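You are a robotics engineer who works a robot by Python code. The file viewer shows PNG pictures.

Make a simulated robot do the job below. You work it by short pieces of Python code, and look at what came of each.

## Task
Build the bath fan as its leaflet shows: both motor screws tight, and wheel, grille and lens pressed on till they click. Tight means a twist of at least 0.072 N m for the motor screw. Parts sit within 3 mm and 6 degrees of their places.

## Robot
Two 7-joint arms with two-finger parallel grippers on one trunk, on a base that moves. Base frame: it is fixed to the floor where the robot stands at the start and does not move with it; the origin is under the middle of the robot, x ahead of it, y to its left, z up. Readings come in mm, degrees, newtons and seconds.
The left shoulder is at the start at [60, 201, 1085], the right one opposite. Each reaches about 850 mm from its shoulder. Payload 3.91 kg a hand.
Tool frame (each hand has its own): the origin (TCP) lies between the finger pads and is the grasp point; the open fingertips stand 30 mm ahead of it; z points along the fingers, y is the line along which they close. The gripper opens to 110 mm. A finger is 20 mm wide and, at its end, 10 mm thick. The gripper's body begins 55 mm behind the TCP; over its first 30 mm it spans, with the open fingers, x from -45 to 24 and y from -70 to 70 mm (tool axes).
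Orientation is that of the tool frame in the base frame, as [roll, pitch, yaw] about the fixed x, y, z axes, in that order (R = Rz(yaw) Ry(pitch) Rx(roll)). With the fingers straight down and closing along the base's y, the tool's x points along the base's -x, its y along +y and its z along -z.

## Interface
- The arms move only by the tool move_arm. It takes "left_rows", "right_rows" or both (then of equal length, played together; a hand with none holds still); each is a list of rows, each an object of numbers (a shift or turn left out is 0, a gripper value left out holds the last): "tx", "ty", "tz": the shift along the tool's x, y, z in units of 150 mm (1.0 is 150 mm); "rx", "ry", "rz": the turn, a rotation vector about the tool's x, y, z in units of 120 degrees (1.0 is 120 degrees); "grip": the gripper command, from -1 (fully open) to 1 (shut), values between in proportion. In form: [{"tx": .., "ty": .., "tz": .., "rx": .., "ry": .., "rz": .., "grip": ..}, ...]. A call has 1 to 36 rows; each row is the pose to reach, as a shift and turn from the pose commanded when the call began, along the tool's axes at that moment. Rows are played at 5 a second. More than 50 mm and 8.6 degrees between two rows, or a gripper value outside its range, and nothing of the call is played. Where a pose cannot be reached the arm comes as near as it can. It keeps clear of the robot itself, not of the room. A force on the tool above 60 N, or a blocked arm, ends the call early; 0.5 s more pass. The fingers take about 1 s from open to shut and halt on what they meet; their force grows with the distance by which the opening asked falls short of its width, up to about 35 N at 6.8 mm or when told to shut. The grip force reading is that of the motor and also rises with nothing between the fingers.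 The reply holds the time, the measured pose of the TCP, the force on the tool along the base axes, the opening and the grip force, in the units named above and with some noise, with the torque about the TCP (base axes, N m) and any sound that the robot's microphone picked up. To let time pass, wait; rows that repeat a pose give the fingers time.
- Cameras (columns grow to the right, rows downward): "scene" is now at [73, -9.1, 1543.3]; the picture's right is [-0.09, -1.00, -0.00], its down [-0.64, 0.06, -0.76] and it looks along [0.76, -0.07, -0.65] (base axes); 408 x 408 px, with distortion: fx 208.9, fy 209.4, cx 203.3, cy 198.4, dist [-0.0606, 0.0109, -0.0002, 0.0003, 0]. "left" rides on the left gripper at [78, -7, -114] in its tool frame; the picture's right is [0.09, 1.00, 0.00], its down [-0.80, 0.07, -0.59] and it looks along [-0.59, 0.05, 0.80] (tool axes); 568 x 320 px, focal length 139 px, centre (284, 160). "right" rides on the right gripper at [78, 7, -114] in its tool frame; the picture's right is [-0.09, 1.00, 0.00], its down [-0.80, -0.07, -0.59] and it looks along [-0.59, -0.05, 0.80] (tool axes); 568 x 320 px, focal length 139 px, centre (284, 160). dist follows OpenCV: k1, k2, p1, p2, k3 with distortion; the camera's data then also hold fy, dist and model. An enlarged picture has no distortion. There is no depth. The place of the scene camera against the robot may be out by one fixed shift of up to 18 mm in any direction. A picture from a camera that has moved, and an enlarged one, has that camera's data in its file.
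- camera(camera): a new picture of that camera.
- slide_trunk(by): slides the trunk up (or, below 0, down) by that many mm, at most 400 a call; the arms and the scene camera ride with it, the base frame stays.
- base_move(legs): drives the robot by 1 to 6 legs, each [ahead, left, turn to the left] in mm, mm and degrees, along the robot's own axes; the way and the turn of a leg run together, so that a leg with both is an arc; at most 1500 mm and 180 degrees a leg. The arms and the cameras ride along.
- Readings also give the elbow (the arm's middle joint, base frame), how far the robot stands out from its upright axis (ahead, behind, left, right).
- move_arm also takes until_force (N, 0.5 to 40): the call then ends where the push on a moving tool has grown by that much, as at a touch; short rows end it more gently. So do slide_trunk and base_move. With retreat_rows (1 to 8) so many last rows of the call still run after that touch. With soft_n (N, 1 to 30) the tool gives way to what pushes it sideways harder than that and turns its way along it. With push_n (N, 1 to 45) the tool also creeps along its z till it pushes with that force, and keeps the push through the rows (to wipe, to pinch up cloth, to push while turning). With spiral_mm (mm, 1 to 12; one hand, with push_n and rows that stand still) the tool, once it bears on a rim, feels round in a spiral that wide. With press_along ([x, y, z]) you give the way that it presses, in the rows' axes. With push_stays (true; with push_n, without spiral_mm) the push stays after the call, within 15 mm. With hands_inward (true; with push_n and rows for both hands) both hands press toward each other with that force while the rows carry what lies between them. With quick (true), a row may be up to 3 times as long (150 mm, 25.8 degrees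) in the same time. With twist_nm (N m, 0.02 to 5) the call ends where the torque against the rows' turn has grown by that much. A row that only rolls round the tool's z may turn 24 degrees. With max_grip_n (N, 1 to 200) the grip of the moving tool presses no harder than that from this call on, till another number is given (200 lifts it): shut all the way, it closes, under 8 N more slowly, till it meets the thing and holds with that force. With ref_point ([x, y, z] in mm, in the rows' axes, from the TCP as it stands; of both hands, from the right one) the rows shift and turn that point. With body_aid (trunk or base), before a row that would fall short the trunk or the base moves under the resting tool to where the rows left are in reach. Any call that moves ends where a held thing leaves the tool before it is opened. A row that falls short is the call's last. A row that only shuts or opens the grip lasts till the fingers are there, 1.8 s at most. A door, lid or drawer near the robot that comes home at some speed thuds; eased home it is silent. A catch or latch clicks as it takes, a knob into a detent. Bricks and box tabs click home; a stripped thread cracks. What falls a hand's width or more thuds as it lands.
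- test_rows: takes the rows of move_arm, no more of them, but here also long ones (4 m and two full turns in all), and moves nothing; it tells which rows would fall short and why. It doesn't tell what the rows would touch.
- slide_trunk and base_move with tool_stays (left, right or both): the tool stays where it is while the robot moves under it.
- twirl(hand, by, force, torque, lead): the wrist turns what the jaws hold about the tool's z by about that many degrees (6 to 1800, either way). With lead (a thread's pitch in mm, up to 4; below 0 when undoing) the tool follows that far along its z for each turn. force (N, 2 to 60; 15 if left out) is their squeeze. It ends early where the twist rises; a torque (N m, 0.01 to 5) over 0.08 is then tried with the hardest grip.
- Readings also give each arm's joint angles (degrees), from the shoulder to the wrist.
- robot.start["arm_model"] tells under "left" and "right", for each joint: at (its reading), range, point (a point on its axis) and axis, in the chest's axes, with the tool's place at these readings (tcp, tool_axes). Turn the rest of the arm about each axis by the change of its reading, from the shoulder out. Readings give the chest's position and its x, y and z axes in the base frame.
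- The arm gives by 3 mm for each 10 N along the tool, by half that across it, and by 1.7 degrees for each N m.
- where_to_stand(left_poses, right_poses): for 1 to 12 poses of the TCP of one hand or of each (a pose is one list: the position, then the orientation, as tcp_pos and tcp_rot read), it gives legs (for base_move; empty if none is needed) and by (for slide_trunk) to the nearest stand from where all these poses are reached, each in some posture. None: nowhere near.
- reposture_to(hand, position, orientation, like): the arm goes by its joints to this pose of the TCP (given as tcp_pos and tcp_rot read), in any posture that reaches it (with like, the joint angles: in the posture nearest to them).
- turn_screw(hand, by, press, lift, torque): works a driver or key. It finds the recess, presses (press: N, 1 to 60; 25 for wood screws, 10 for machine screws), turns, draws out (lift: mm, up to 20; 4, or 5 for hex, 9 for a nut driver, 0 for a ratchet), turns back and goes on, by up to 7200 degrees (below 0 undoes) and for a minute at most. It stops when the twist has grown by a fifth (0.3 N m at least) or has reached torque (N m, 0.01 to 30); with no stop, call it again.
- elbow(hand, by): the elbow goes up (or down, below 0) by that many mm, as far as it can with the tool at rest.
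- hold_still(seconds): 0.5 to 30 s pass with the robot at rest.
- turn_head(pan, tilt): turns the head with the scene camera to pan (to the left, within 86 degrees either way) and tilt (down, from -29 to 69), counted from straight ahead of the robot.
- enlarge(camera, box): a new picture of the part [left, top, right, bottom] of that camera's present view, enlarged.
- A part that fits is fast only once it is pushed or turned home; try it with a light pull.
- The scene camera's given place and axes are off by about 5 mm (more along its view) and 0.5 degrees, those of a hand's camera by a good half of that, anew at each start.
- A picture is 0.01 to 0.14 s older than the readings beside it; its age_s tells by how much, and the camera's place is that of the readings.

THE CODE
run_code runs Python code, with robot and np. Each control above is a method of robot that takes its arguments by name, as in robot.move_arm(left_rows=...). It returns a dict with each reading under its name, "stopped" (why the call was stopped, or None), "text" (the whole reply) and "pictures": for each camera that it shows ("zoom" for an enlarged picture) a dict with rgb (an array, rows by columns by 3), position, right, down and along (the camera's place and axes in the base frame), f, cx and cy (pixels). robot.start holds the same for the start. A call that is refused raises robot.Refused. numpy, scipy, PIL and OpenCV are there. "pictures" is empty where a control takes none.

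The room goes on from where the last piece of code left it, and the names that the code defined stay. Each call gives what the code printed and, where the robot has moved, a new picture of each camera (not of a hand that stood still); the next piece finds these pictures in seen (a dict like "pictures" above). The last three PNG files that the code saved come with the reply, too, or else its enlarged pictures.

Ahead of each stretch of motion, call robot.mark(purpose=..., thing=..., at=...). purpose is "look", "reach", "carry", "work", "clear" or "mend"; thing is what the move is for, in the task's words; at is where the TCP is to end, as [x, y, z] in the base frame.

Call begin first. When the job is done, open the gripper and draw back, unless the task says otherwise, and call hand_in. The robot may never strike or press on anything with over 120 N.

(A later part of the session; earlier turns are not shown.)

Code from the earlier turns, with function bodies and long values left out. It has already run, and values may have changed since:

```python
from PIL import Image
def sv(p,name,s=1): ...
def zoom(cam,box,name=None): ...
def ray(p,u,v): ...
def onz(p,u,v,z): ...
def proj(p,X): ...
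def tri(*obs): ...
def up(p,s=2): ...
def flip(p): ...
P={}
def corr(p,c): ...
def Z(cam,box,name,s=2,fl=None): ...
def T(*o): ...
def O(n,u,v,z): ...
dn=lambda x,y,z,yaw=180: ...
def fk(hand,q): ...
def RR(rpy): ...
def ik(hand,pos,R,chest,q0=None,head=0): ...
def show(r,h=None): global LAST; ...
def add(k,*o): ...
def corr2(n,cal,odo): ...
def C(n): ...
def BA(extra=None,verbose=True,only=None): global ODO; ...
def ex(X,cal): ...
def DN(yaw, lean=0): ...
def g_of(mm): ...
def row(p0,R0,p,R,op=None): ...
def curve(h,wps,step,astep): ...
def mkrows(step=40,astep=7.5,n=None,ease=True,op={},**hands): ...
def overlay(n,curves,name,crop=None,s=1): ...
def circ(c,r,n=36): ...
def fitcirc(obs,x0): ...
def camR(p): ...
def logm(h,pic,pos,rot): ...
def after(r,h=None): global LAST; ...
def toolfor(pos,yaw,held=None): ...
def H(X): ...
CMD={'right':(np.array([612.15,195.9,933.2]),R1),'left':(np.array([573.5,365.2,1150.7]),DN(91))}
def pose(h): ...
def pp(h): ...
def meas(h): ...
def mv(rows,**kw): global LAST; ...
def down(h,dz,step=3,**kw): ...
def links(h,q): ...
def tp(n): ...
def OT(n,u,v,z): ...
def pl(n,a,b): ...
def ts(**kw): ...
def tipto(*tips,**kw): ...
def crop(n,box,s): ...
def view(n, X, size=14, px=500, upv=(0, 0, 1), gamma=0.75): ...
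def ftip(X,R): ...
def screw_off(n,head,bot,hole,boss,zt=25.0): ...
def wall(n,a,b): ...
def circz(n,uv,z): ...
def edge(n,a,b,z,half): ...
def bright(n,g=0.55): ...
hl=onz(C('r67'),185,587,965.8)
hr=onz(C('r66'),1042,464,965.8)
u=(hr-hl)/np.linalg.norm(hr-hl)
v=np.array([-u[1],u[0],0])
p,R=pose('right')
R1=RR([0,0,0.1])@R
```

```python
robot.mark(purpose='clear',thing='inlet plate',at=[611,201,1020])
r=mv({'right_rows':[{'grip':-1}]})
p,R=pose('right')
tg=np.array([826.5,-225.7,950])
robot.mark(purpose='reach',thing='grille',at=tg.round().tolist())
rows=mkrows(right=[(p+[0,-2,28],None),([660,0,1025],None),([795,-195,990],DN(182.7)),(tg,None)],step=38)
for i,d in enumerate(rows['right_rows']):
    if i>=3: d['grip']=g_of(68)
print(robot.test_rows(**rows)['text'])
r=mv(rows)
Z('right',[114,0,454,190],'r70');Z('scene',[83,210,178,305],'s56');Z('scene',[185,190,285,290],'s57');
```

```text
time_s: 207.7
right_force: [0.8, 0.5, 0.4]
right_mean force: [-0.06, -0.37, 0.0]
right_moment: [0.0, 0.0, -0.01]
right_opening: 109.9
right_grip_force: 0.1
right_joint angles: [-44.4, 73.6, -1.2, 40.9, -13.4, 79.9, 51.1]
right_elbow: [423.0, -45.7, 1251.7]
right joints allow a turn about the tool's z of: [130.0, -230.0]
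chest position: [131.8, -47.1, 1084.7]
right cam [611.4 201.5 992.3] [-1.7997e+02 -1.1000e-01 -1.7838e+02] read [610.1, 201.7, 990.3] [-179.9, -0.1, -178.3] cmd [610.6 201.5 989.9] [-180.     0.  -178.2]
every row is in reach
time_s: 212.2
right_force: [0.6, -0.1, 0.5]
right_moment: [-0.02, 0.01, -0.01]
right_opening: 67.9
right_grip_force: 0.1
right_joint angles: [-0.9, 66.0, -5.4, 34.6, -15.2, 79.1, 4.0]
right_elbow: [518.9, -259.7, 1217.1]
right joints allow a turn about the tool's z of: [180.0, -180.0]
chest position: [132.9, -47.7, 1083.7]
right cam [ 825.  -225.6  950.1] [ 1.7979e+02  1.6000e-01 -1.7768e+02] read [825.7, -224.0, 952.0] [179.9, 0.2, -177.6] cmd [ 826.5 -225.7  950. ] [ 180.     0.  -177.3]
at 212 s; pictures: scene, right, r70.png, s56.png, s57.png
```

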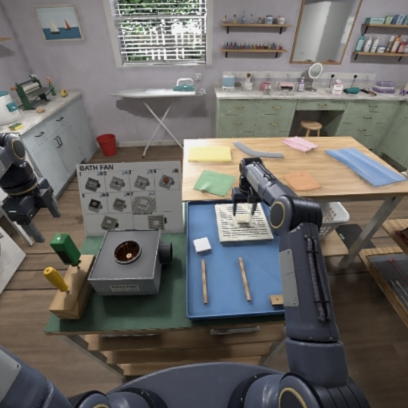

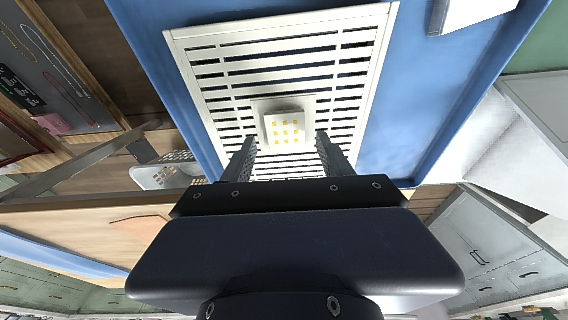

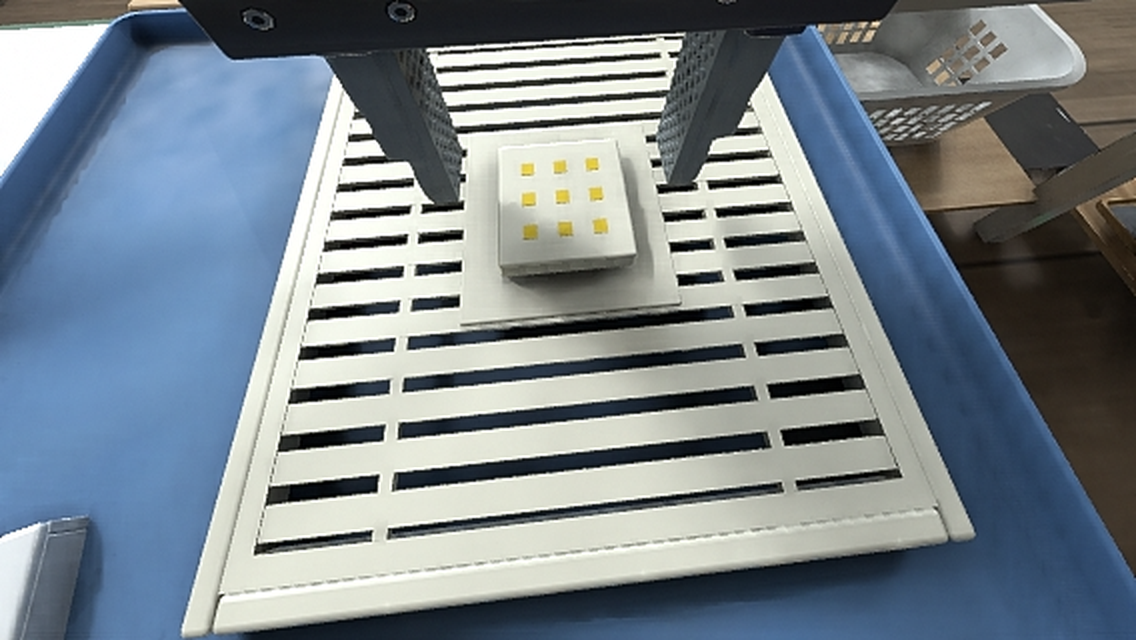

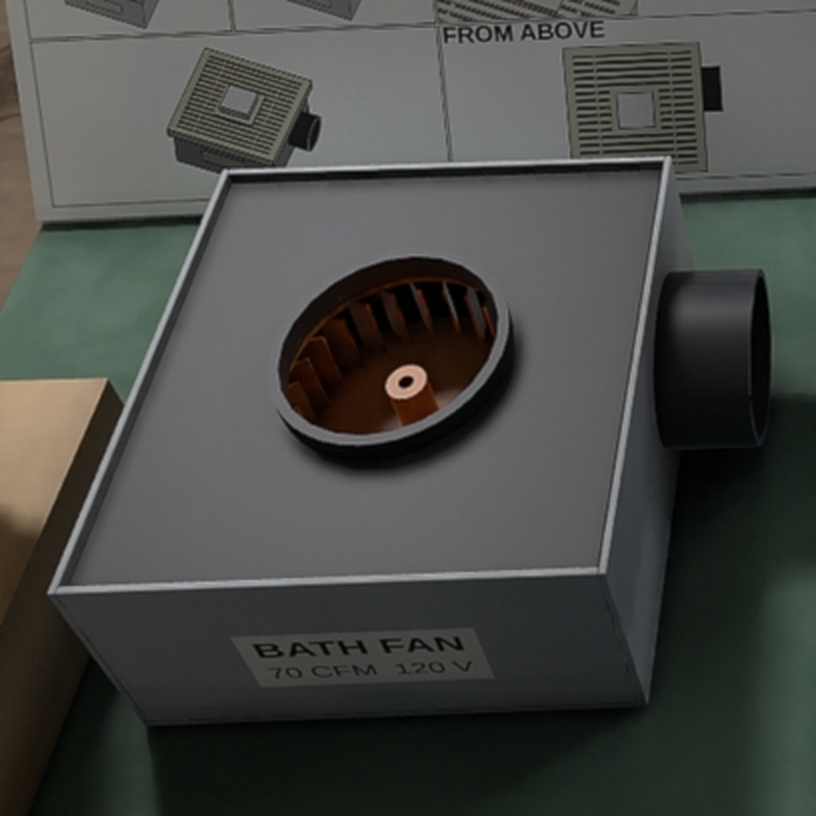

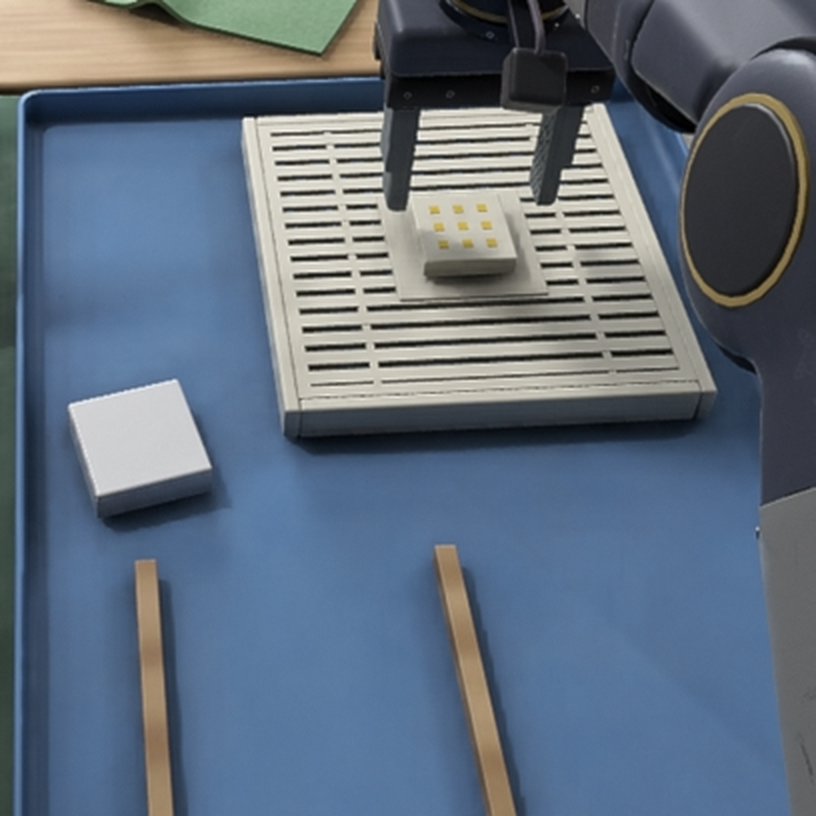

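```python
p,R=tp('r70')
for nm,o in {'led':[('r70',562,196),('s57',463,226)],'padNL':[('r70',460,323),('s57',400,297)],'padNR':[('r70',681,303),('s57',549,293)],'grNL':[('r70',181,637),('s57',283,411)],'grNR':[('r70',976,537),('s57',717,390)]}.items():
    X,e=T(*o);print(nm,X,e,(R.T@(X-p)).round(1))
print(edge('r70',(181,637),(976,537),884.7,108.7),p,O('r70',562,196,898.4))
print(edge('r70',(499,266),(637,254),898,25))
cs=[O('s56',48,593,965.8),O('s56',605,572,965.8),O('s56',670,156,965.8),O('s56',222,169,965.8)]
print(np.mean(cs,0),np.degrees(np.arctan2(*(cs[2]+cs[3]-cs[0]-cs[1])[1::-1])),np.degrees(np.arctan2(*(cs[0]+cs[3]-cs[2]-cs[1])[1::-1])))
Z('scene',[228,210,254,230],'s58');
```

```text
led [ 822.5 -225.5  902.5] [0.4, 0.4] [ 2.7  0.1 47.6]
padNL [ 783.4 -188.4  889.4] [1.0, 1.0] [40.3 38.7 60.7]
padNR [ 786.  -266.3  889.5] [0.2, 0.2] [ 40.8 -39.3  60.3]
grNL [ 712.8 -122.4  885.1] [1.3, 1.3] [108.1 107.4  65.1]
grNR [ 722.4 -337.8  886.7] [1.0, 1.0] [ 107.3 -108.2   62.7]
(array([ 825.6, -225.6,  884.7]), np.float64(2.67), np.float64(214.7)) [ 825.0226227  -225.63737832  950.07447834] [ 824.2 -225.9  898.4]
(array([ 824.9, -226.2,  898. ]), np.float64(2.42), np.float64(48.7))
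[609.15  201.575 965.8  ] 1.797996316674905 91.57957857516409
at 212 s; pictures: s58.png
```

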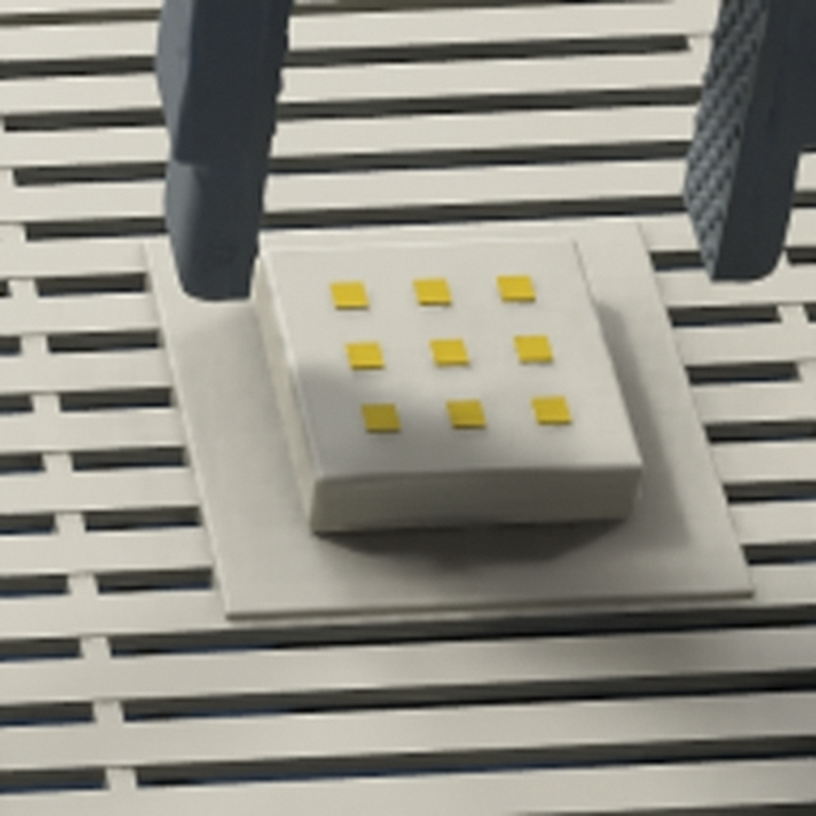

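```python
p,R=pose('right')
GG=p+[1.0,0,-33.5]
robot.mark(purpose='reach',thing='grille',at=GG.round().tolist())
r=mv(mkrows(right=[(GG,RR([0,0,0.3])@R)],step=14))
r=mv({'right_rows':[{'grip':1}]})
Z('right',[84,0,484,190],'r71');
```

```text
time_s: 213.7
right_force: [-1.1, -0.6, -0.5]
right_moment: [-0.01, 0.01, 0.04]
right_opening: 67.9
right_grip_force: 0.1
right_joint angles: [0.0, 68.4, -5.5, 35.8, -15.3, 75.4, 3.7]
right_elbow: [522.2, -259.3, 1202.7]
right joints allow a turn about the tool's z of: [180.0, -180.0]
chest position: [132.9, -47.7, 1083.7]
right cam [ 827.4 -224.5  918.4] [ 1.7990e+02  1.2000e-01 -1.7707e+02] read [828.1, -224.2, 917.2] [180.0, 0.0, -177.3] cmd [ 827.5 -225.7  916.5] [-180.    0. -177.]
time_s: 214.9
right_force: [0.3, 0.3, -0.4]
right_mean force: [-0.03, 0.05, -0.06]
right_moment: [-0.08, 0.06, -0.02]
right_opening: 49.5
right_grip_force: 35.1
right_joint angles: [0.0, 68.6, -5.5, 35.4, -15.3, 75.8, 3.6]
right_elbow: [526.1, -261.4, 1201.7]
right joints allow a turn about the tool's z of: [180.0, -180.0]
chest position: [132.9, -47.7, 1083.7]
right cam [ 827.7 -224.8  918.7] [ 1.7995e+02  1.0000e-02 -1.7707e+02] read [828.3, -224.5, 917.6] [180.0, -0.1, -177.3] cmd [ 827.5 -225.7  916.5] [-180.    0. -177.]
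at 215 s; pictures: scene, right, r71.png
```

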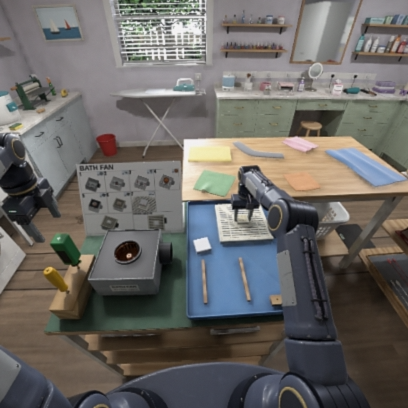

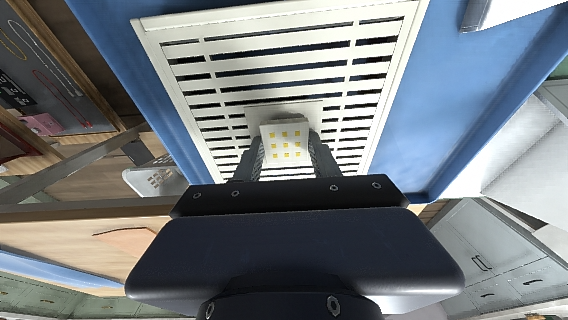

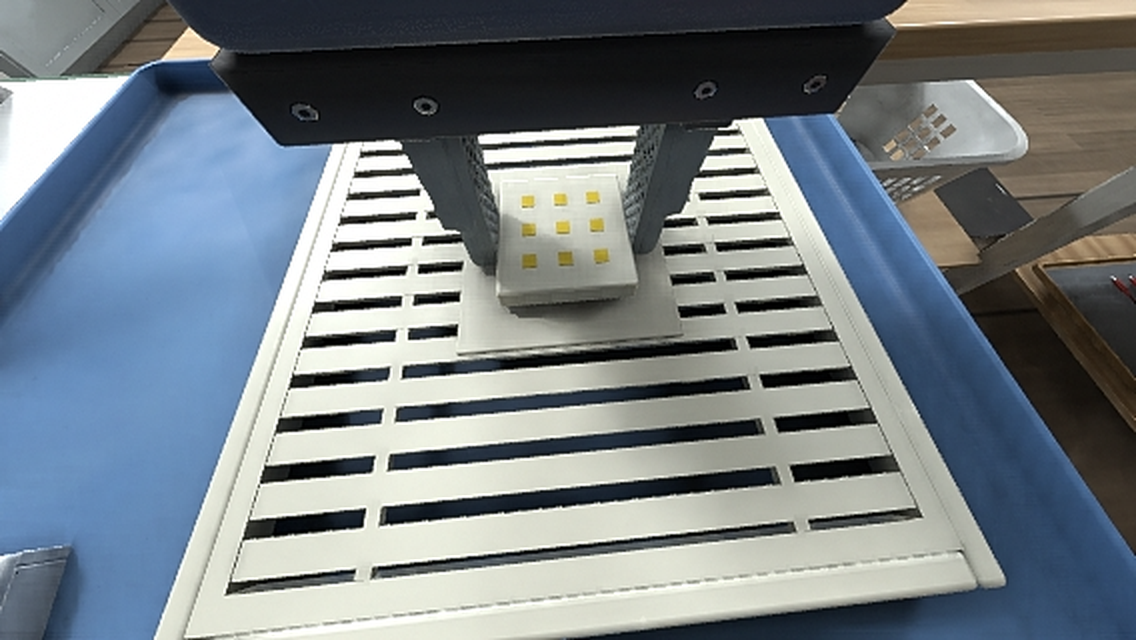

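```python
tg=np.array([609.3,201.0,1027])
robot.mark(purpose='carry',thing='grille',at=tg.round().tolist())
rows=mkrows(right=[(GG+[-3,0,35],None),([725,-205,1020],None),([630,-70,1050],None),([611,160,1048],DN(181.9)),(tg,None)],step=34)
print(robot.test_rows(**rows)['text'])
r=mv(rows)
Z('right',[114,0,454,190],'r72');Z('scene',[78,205,178,305],'s59');Z('left',[214,105,354,185],'l28');
```

```text
every row is in reach
time_s: 220.3
right_force: [0.6, -0.1, -2.7]
right_moment: [-0.01, 0.0, -0.02]
right_opening: 49.5
right_grip_force: 35.2
right_joint angles: [-45.5, 71.8, -1.5, 37.8, -12.9, 84.7, 50.8]
right_elbow: [416.9, -45.5, 1259.6]
right joints allow a turn about the tool's z of: [130.0, -230.0]
chest position: [132.3, -46.4, 1084.7]
right cam [ 608.5  201.5 1027.6] [ 1.7999e+02  1.7000e-01 -1.7832e+02] read [608.1, 200.9, 1027.5] [-180.0, 0.1, -178.3] cmd [ 609.3  201.  1027. ] [-180.     0.  -178.1]
at 220 s; pictures: scene, right, r72.png, s59.png, l28.png
```

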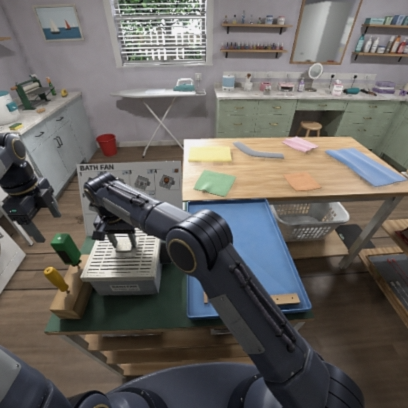

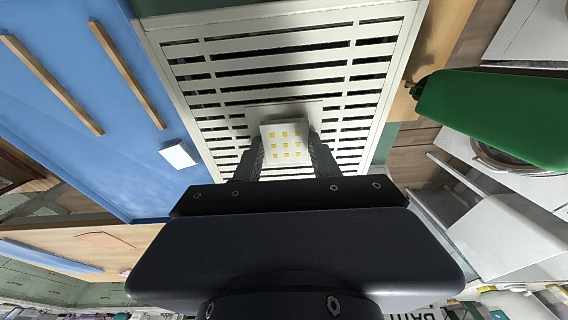

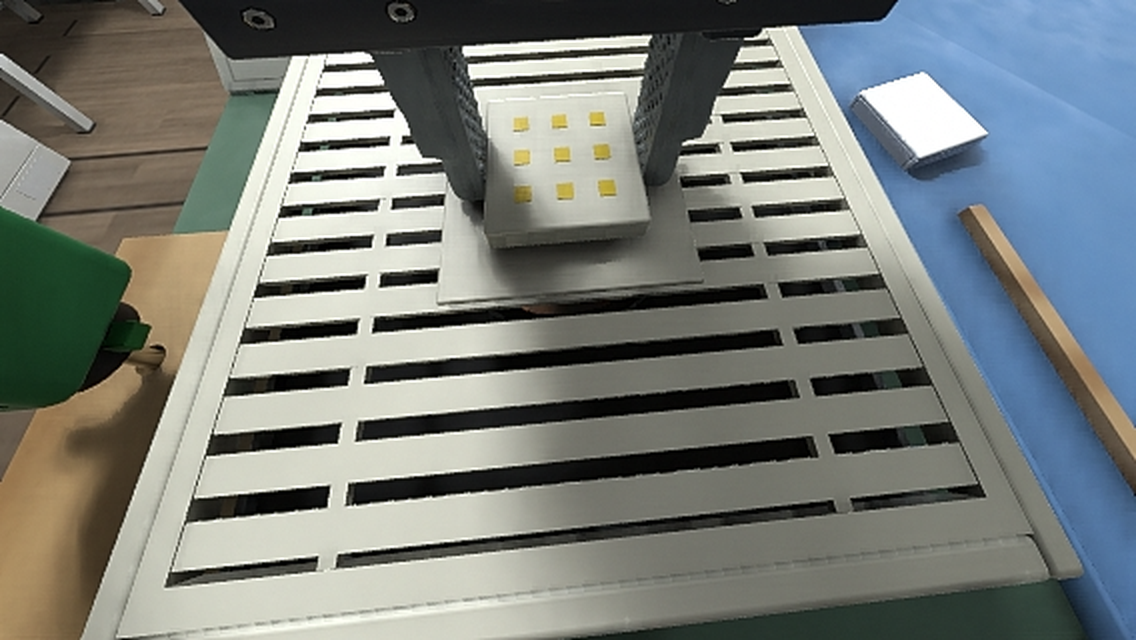

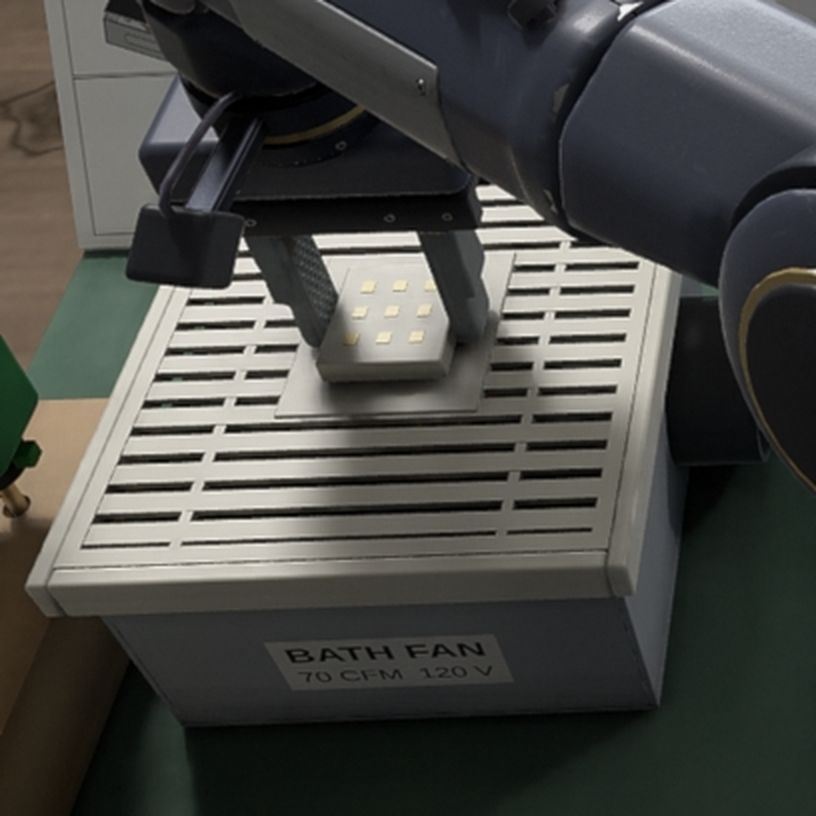

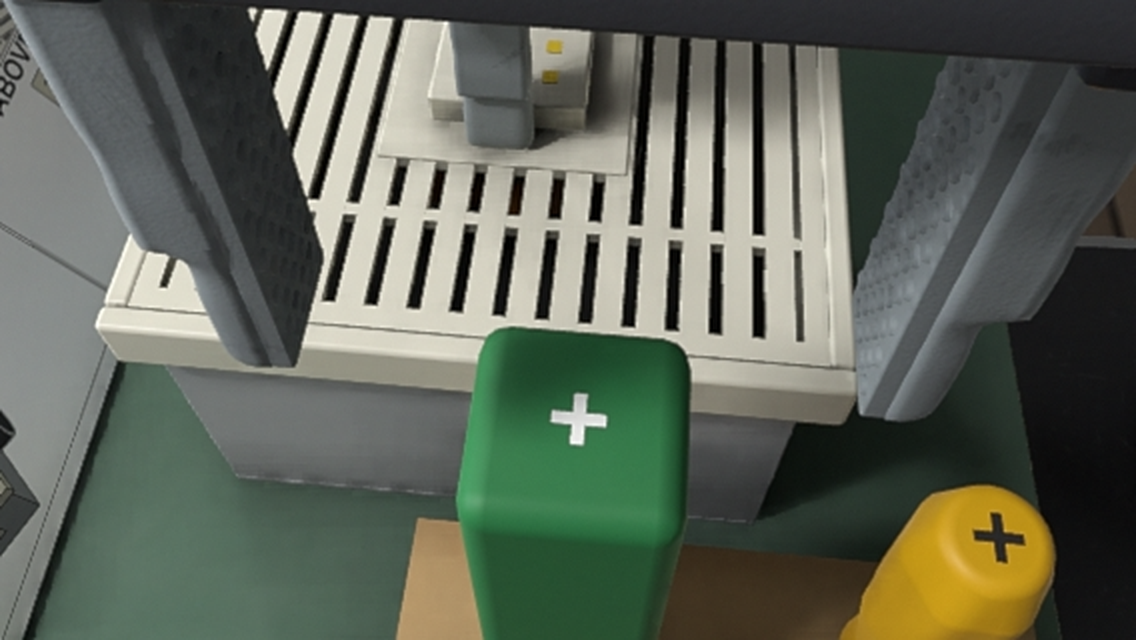

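```python
zb=861
print('ref scene top',edge('s56',(48,593),(605,572),965.8,99.5),'bottom',edge('s56',(146,726),(648,704),zb,99.5))
print('now scene bottom',edge('s59',(184,726),(658,706),zb,99.5))
print('ref left top',edge('l27',(131,377),(817,436),965.8,99.5),'bottom',edge('l27',(215,508),(768,556),zb,99.5))
print('now left bottom',edge('l28',(236,476),(755,522),zb,99.5))
print('padNL',T(('s59',274,415),('l28',627,174)),'grNL',T(('s59',25,586),('l28',858,398)),'led',T(('s59',391,311),('r72',562,154)))
for z in (993,995):
  print(z,'grille scene',edge('s59',(25,586),(633,565),z,108.7),'left',edge('l28',(95,326),(858,398),z,108.7))
for z in (996,998): print(z,'pad scene',edge('s59',(274,415),(476,410),z,40),'left',edge('l28',(378,154),(627,174),z,40))
print('led',O('s59',391,311,1008.5))
```

```text
ref scene top (array([609.1, 201.4, 965.8]), np.float64(1.68), np.float64(199.2)) bottom (array([608.9, 201.6, 861. ]), np.float64(1.92), np.float64(199.2))
now scene bottom (array([609.3, 201.6, 861. ]), np.float64(1.86), np.float64(198.5))
ref left top (array([607.7, 202.3, 965.8]), np.float64(1.6), np.float64(199.6)) bottom (array([608.2, 201.1, 861. ]), np.float64(1.88), np.float64(201.1))
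now left bottom (array([609.8, 203. , 861. ]), np.float64(1.8), np.float64(200.9))
padNL (array([567. , 240.6, 995.5]), [0.8, 0.8]) grNL (array([496.8, 308.2, 993.9]), [1.0, 1.0]) led (array([ 605.5,  200.8, 1011.6]), [0.2, 0.2])
993 grille scene (array([609.8, 201. , 993. ]), np.float64(1.54), np.float64(220.5)) left (array([606.9, 201.7, 993. ]), np.float64(1.04), np.float64(218.2))
995 grille scene (array([608.7, 200.1, 995. ]), np.float64(1.54), np.float64(219.7)) left (array([606.5, 202.6, 995. ]), np.float64(1.04), np.float64(216.6))
996 pad scene (array([608.2, 201.1, 996. ]), np.float64(1.05), np.float64(79.5)) left (array([606.8, 202.4, 996. ]), np.float64(1.27), np.float64(79.3))
998 pad scene (array([606.9, 200.2, 998. ]), np.float64(1.05), np.float64(79.2)) left (array([606.5, 203.9, 998. ]), np.float64(1.27), np.float64(78.7))
led [ 608.1  202.2 1008.5]
at 220 s; pictures: none, as the robot has not moved
```

```python
p,R=pose('right');R1=RR([0,0,0.5])@R
robot.mark(purpose='carry',thing='grille',at=[611,202,1003])
r=mv(mkrows(right=[(p+[2,0.9,-4],R1),(p+[2,0.9,-30],None)],step=2.5,ease=False),until_force=6)
Z('right',[114,0,454,190],'r73');Z('scene',[78,205,178,305],'s60');Z('left',[214,105,354,185],'l29');
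```

```text
time_s: 222.9
right_force: [-2.2, -1.9, -4.7]
right_moment: [0.69, -0.16, -0.09]
right_opening: 49.5
right_grip_force: 34.3
right_joint angles: [-45.0, 72.9, -1.5, 38.8, -12.9, 82.7, 50.3]
right_elbow: [422.4, -45.4, 1256.5]
right joints allow a turn about the tool's z of: [130.0, -230.0]
chest position: [132.2, -46.6, 1084.6]
heard: snap
stopped in row 10 (right hand): the force on the tool changed by as much as was asked; the commanded pose now lies on the row's line, as far along as the tool got
right cam [ 611.2  202.2 1010.2] [ 1.7999e+02 -3.0000e-02 -1.7801e+02] read [610.4, 202.7, 1011.4] [180.0, 0.0, -177.9] cmd [ 611.3  201.9 1010.8] [-180.     0.  -177.6]
at 223 s; pictures: scene, right, r73.png, s60.png, l29.png
```

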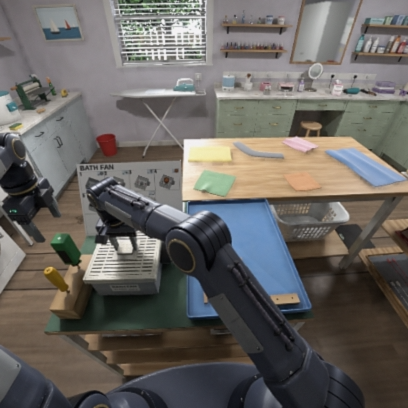

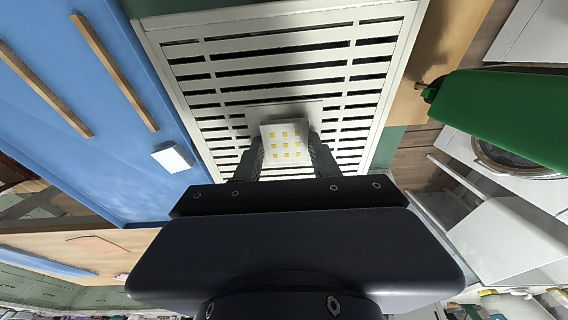

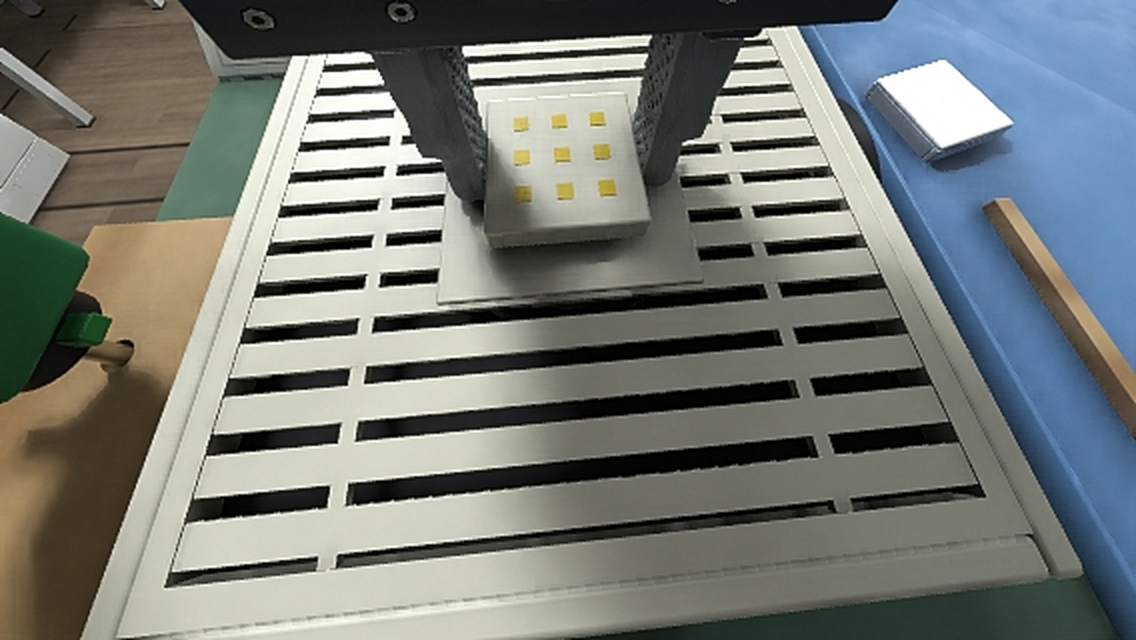

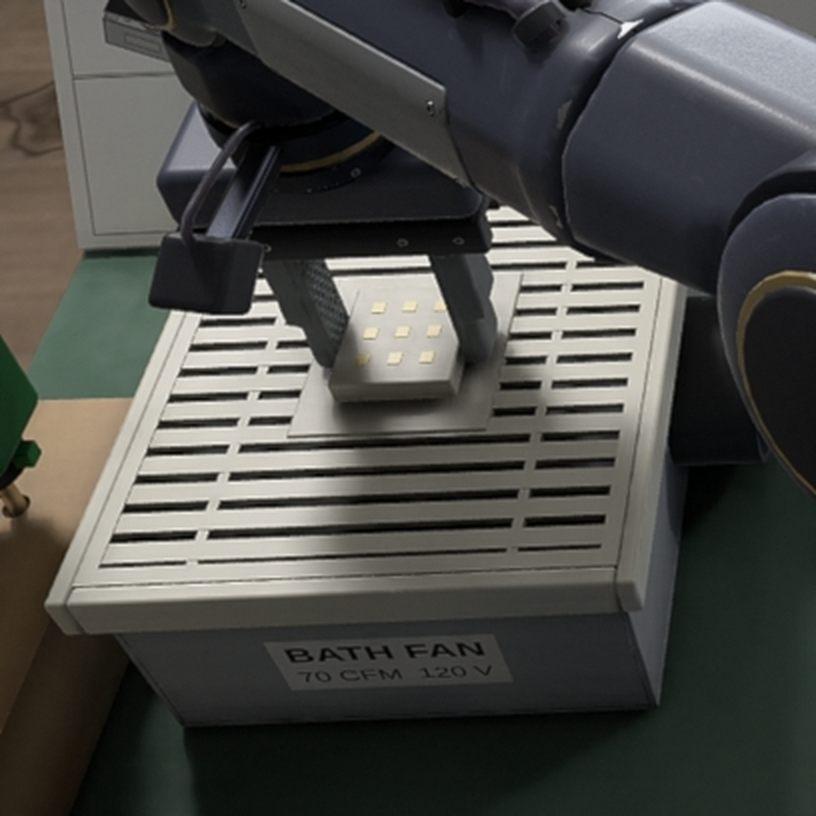

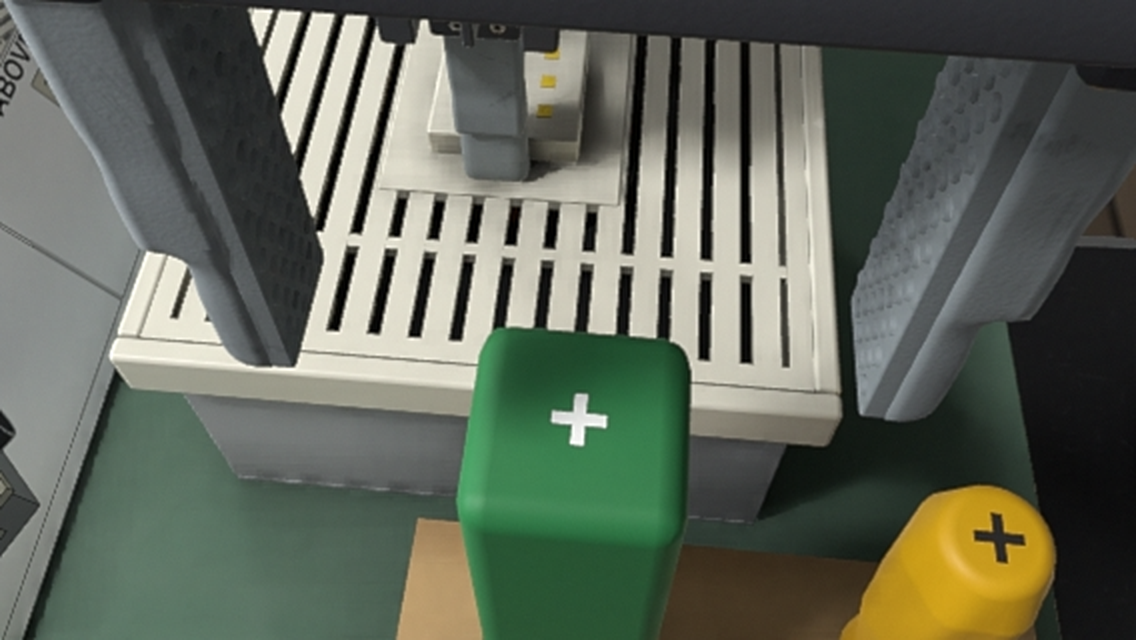

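```python
robot.mark(purpose='work',thing='grille',at=[611,202,1009])
r=mv({'right_rows':[{}]*6},push_n=22)
Z('right',[114,0,454,190],'r74');Z('scene',[78,205,178,305],'s61');Z('left',[214,105,354,185],'l30');
```

```text
time_s: 224.2
right_force: [-2.5, -4.2, 18.1]
right_mean force: [-1.03, -2.2, 14.97]
right_moment: [0.34, 0.03, 0.03]
right_opening: 49.5
right_grip_force: 34.5
right_joint angles: [-44.9, 73.3, -1.5, 38.2, -12.9, 82.9, 50.2]
right_elbow: [421.4, -45.4, 1256.0]
right joints allow a turn about the tool's z of: [130.0, -230.0]
chest position: [130.3, -47.2, 1083.8]
right cam [ 611.2  202.2 1010.2] [ 1.7997e+02  4.0000e-02 -1.7801e+02] read [610.3, 202.7, 1011.3] [-180.0, 0.1, -178.0] cmd [ 611.3  201.9 1010.8] [-180.     0.  -177.6]
at 224 s; pictures: scene, r74.png, s61.png, l30.png
```

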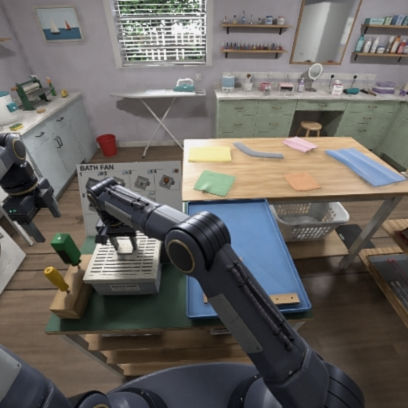

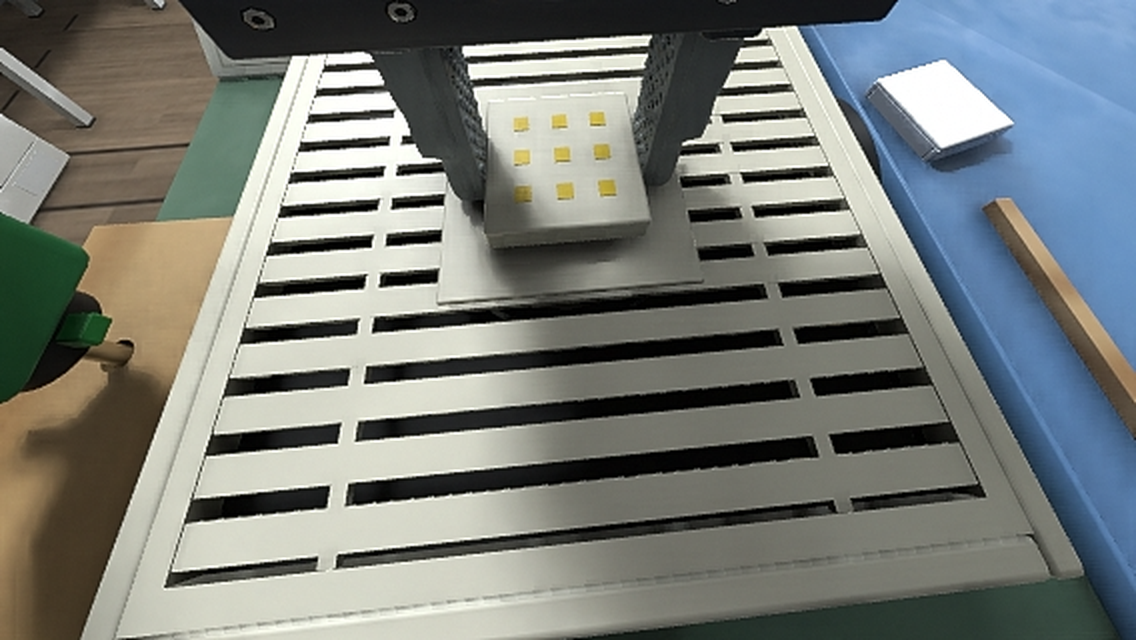

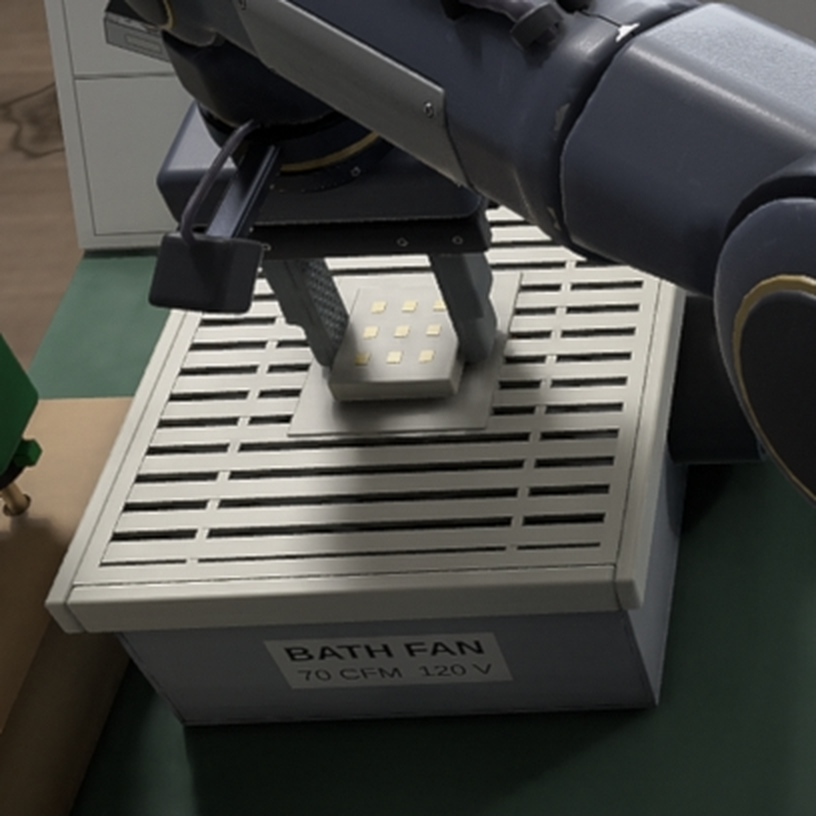

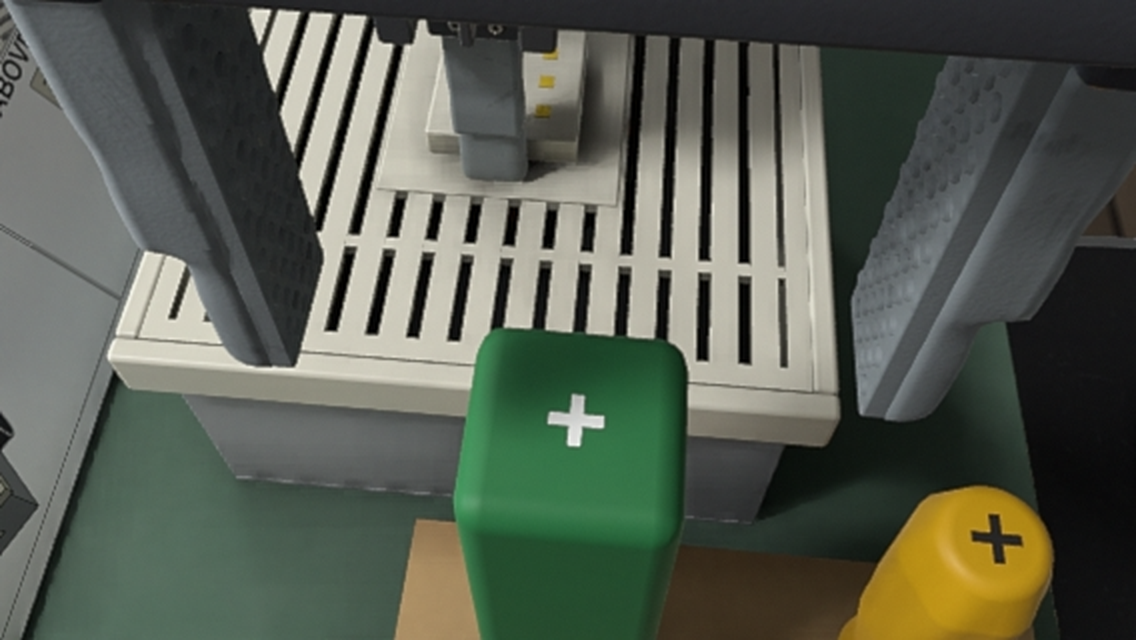

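```python
p,R=pose('right')
rows=[row(p,R,p+[0,0,z],R) for z in (4,8,10,10,10)]
r=mv({'right_rows':rows})
```

```text
time_s: 225.3
right_force: [-0.4, 2.2, 3.0]
right_mean force: [-1.06, -0.12, 1.81]
right_moment: [-0.62, 0.22, -0.14]
right_opening: 49.5
right_grip_force: 34.9
right_joint angles: [-45.0, 72.8, -1.5, 38.9, -12.9, 82.5, 50.3]
right_elbow: [418.7, -43.8, 1259.3]
right joints allow a turn about the tool's z of: [130.0, -230.0]
chest position: [132.3, -45.9, 1082.4]
right cam [ 611.1  202.2 1010.2] [ 1.7998e+02  3.0000e-02 -1.7801e+02] read [610.3, 202.7, 1011.3] [-180.0, 0.0, -178.0] cmd [ 611.3  201.9 1020.8] [-180.     0.  -177.6]
at 225 s; pictures: scene
```

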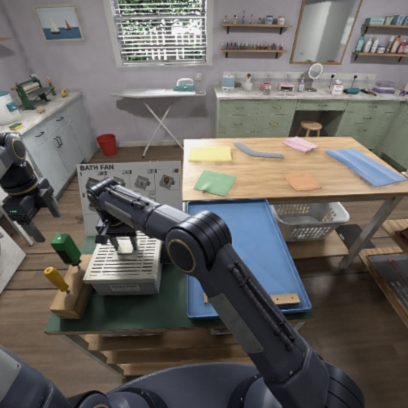

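```python
p,R=pose('right')
rows=[row(p,R,p+[0,0,z],R) for z in (2.5,4.5,4.5,4.5)]
r=mv({'right_rows':rows})
Z('right',[114,0,454,190],'r75');
print(O('r75',866,87,880.4),O('r75',945,60,880.4),O('r75',1013,121,880.4),O('r75',938,148,880.4))
```

```text
time_s: 226.2
right_force: [-1.6, -2.6, -10.8]
right_mean force: [-0.69, -0.62, -9.6]
right_moment: [0.57, -0.22, -0.03]
right_opening: 49.5
right_grip_force: 34.8
right_joint angles: [-45.0, 72.8, -1.5, 38.9, -12.8, 82.7, 50.3]
right_elbow: [418.7, -44.1, 1257.0]
right joints allow a turn about the tool's z of: [130.0, -230.0]
chest position: [132.3, -45.5, 1083.5]
right cam [ 611.2  202.2 1010.3] [-1.7996e+02 -9.0000e-02 -1.7802e+02] read [610.4, 202.8, 1011.4] [180.0, -0.1, -178.0] cmd [ 611.3  201.9 1025.3] [-180.     0.  -177.6]
[715.   -3.7 880.4] [735.7 -68.5 880.4] [683.8 -84.2 880.4] [667.  -27.  880.4]
at 226 s; pictures: scene, r75.png
```

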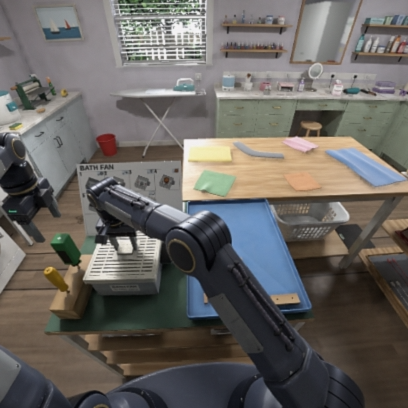

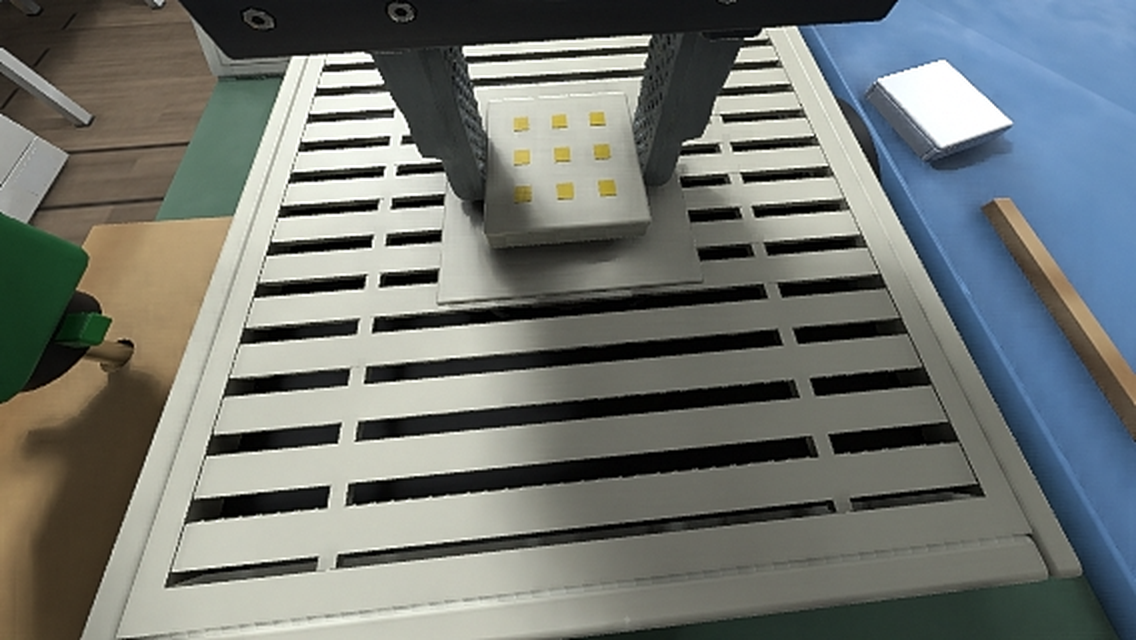

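```python
robot.mark(purpose='clear',thing='grille',at=[611,202,1035])
r=mv({'right_rows':[{'grip':g_of(72)}]})
CMD['right']=(np.array([611.0,202.0,meas('right')[0][2]]),DN(182.1))
p,R=pose('right')
tg=np.array([702.8,-49.4,928])
robot.mark(purpose='reach',thing='lens',at=tg.round().tolist())
rows=mkrows(right=[(p+[0,-3,22],None),([650,30,1030],DN(189)),([697,-45,965],DN(195.3)),(tg,None)],step=34)
print(robot.test_rows(**rows)['text'])
r=mv(rows)
Z('right',[194,70,374,190],'r76');Z('scene',[78,205,178,305],'s62');Z('left',[224,110,344,185],'l31');
```

```text
time_s: 228.0
right_force: [0.3, 0.2, 0.9]
right_mean force: [-0.44, -0.64, -1.98]
right_moment: [-0.01, -0.01, 0.01]
right_opening: 72.3
right_grip_force: 0.1
right_joint angles: [-45.0, 73.1, -1.5, 38.2, -12.8, 83.1, 50.2]
right_elbow: [420.7, -43.3, 1254.2]
right joints allow a turn about the tool's z of: [130.0, -230.0]
chest position: [131.8, -45.6, 1083.7]
right cam [ 611.1  202.1 1011.5] [-1.7993e+02 -1.2000e-01 -1.7785e+02] read [610.8, 203.3, 1011.3] [-180.0, -0.1, -177.8] cmd [ 611.3  201.9 1025.3] [-180.     0.  -177.6]
every row is in reach
time_s: 231.0
right_force: [0.6, -0.1, 0.2]
right_moment: [0.01, 0.04, -0.01]
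right_opening: 72.3
right_grip_force: 0.1
right_joint angles: [-19.2, 57.0, -3.3, 70.0, -18.8, 60.1, 16.8]
right_elbow: [471.3, -196.5, 1288.0]
right joints allow a turn about the tool's z of: [190.0, -210.0]
chest position: [133.4, -46.9, 1084.5]
right cam [703.6 -49.9 929.3] [ 179.84    0.22 -164.38] read [704.0, -50.2, 929.6] [179.9, 0.2, -164.3] cmd [702.8 -49.4 928. ] [ 180.     0.  -164.7]
at 231 s; pictures: scene, right, r76.png, s62.png, l31.png
```

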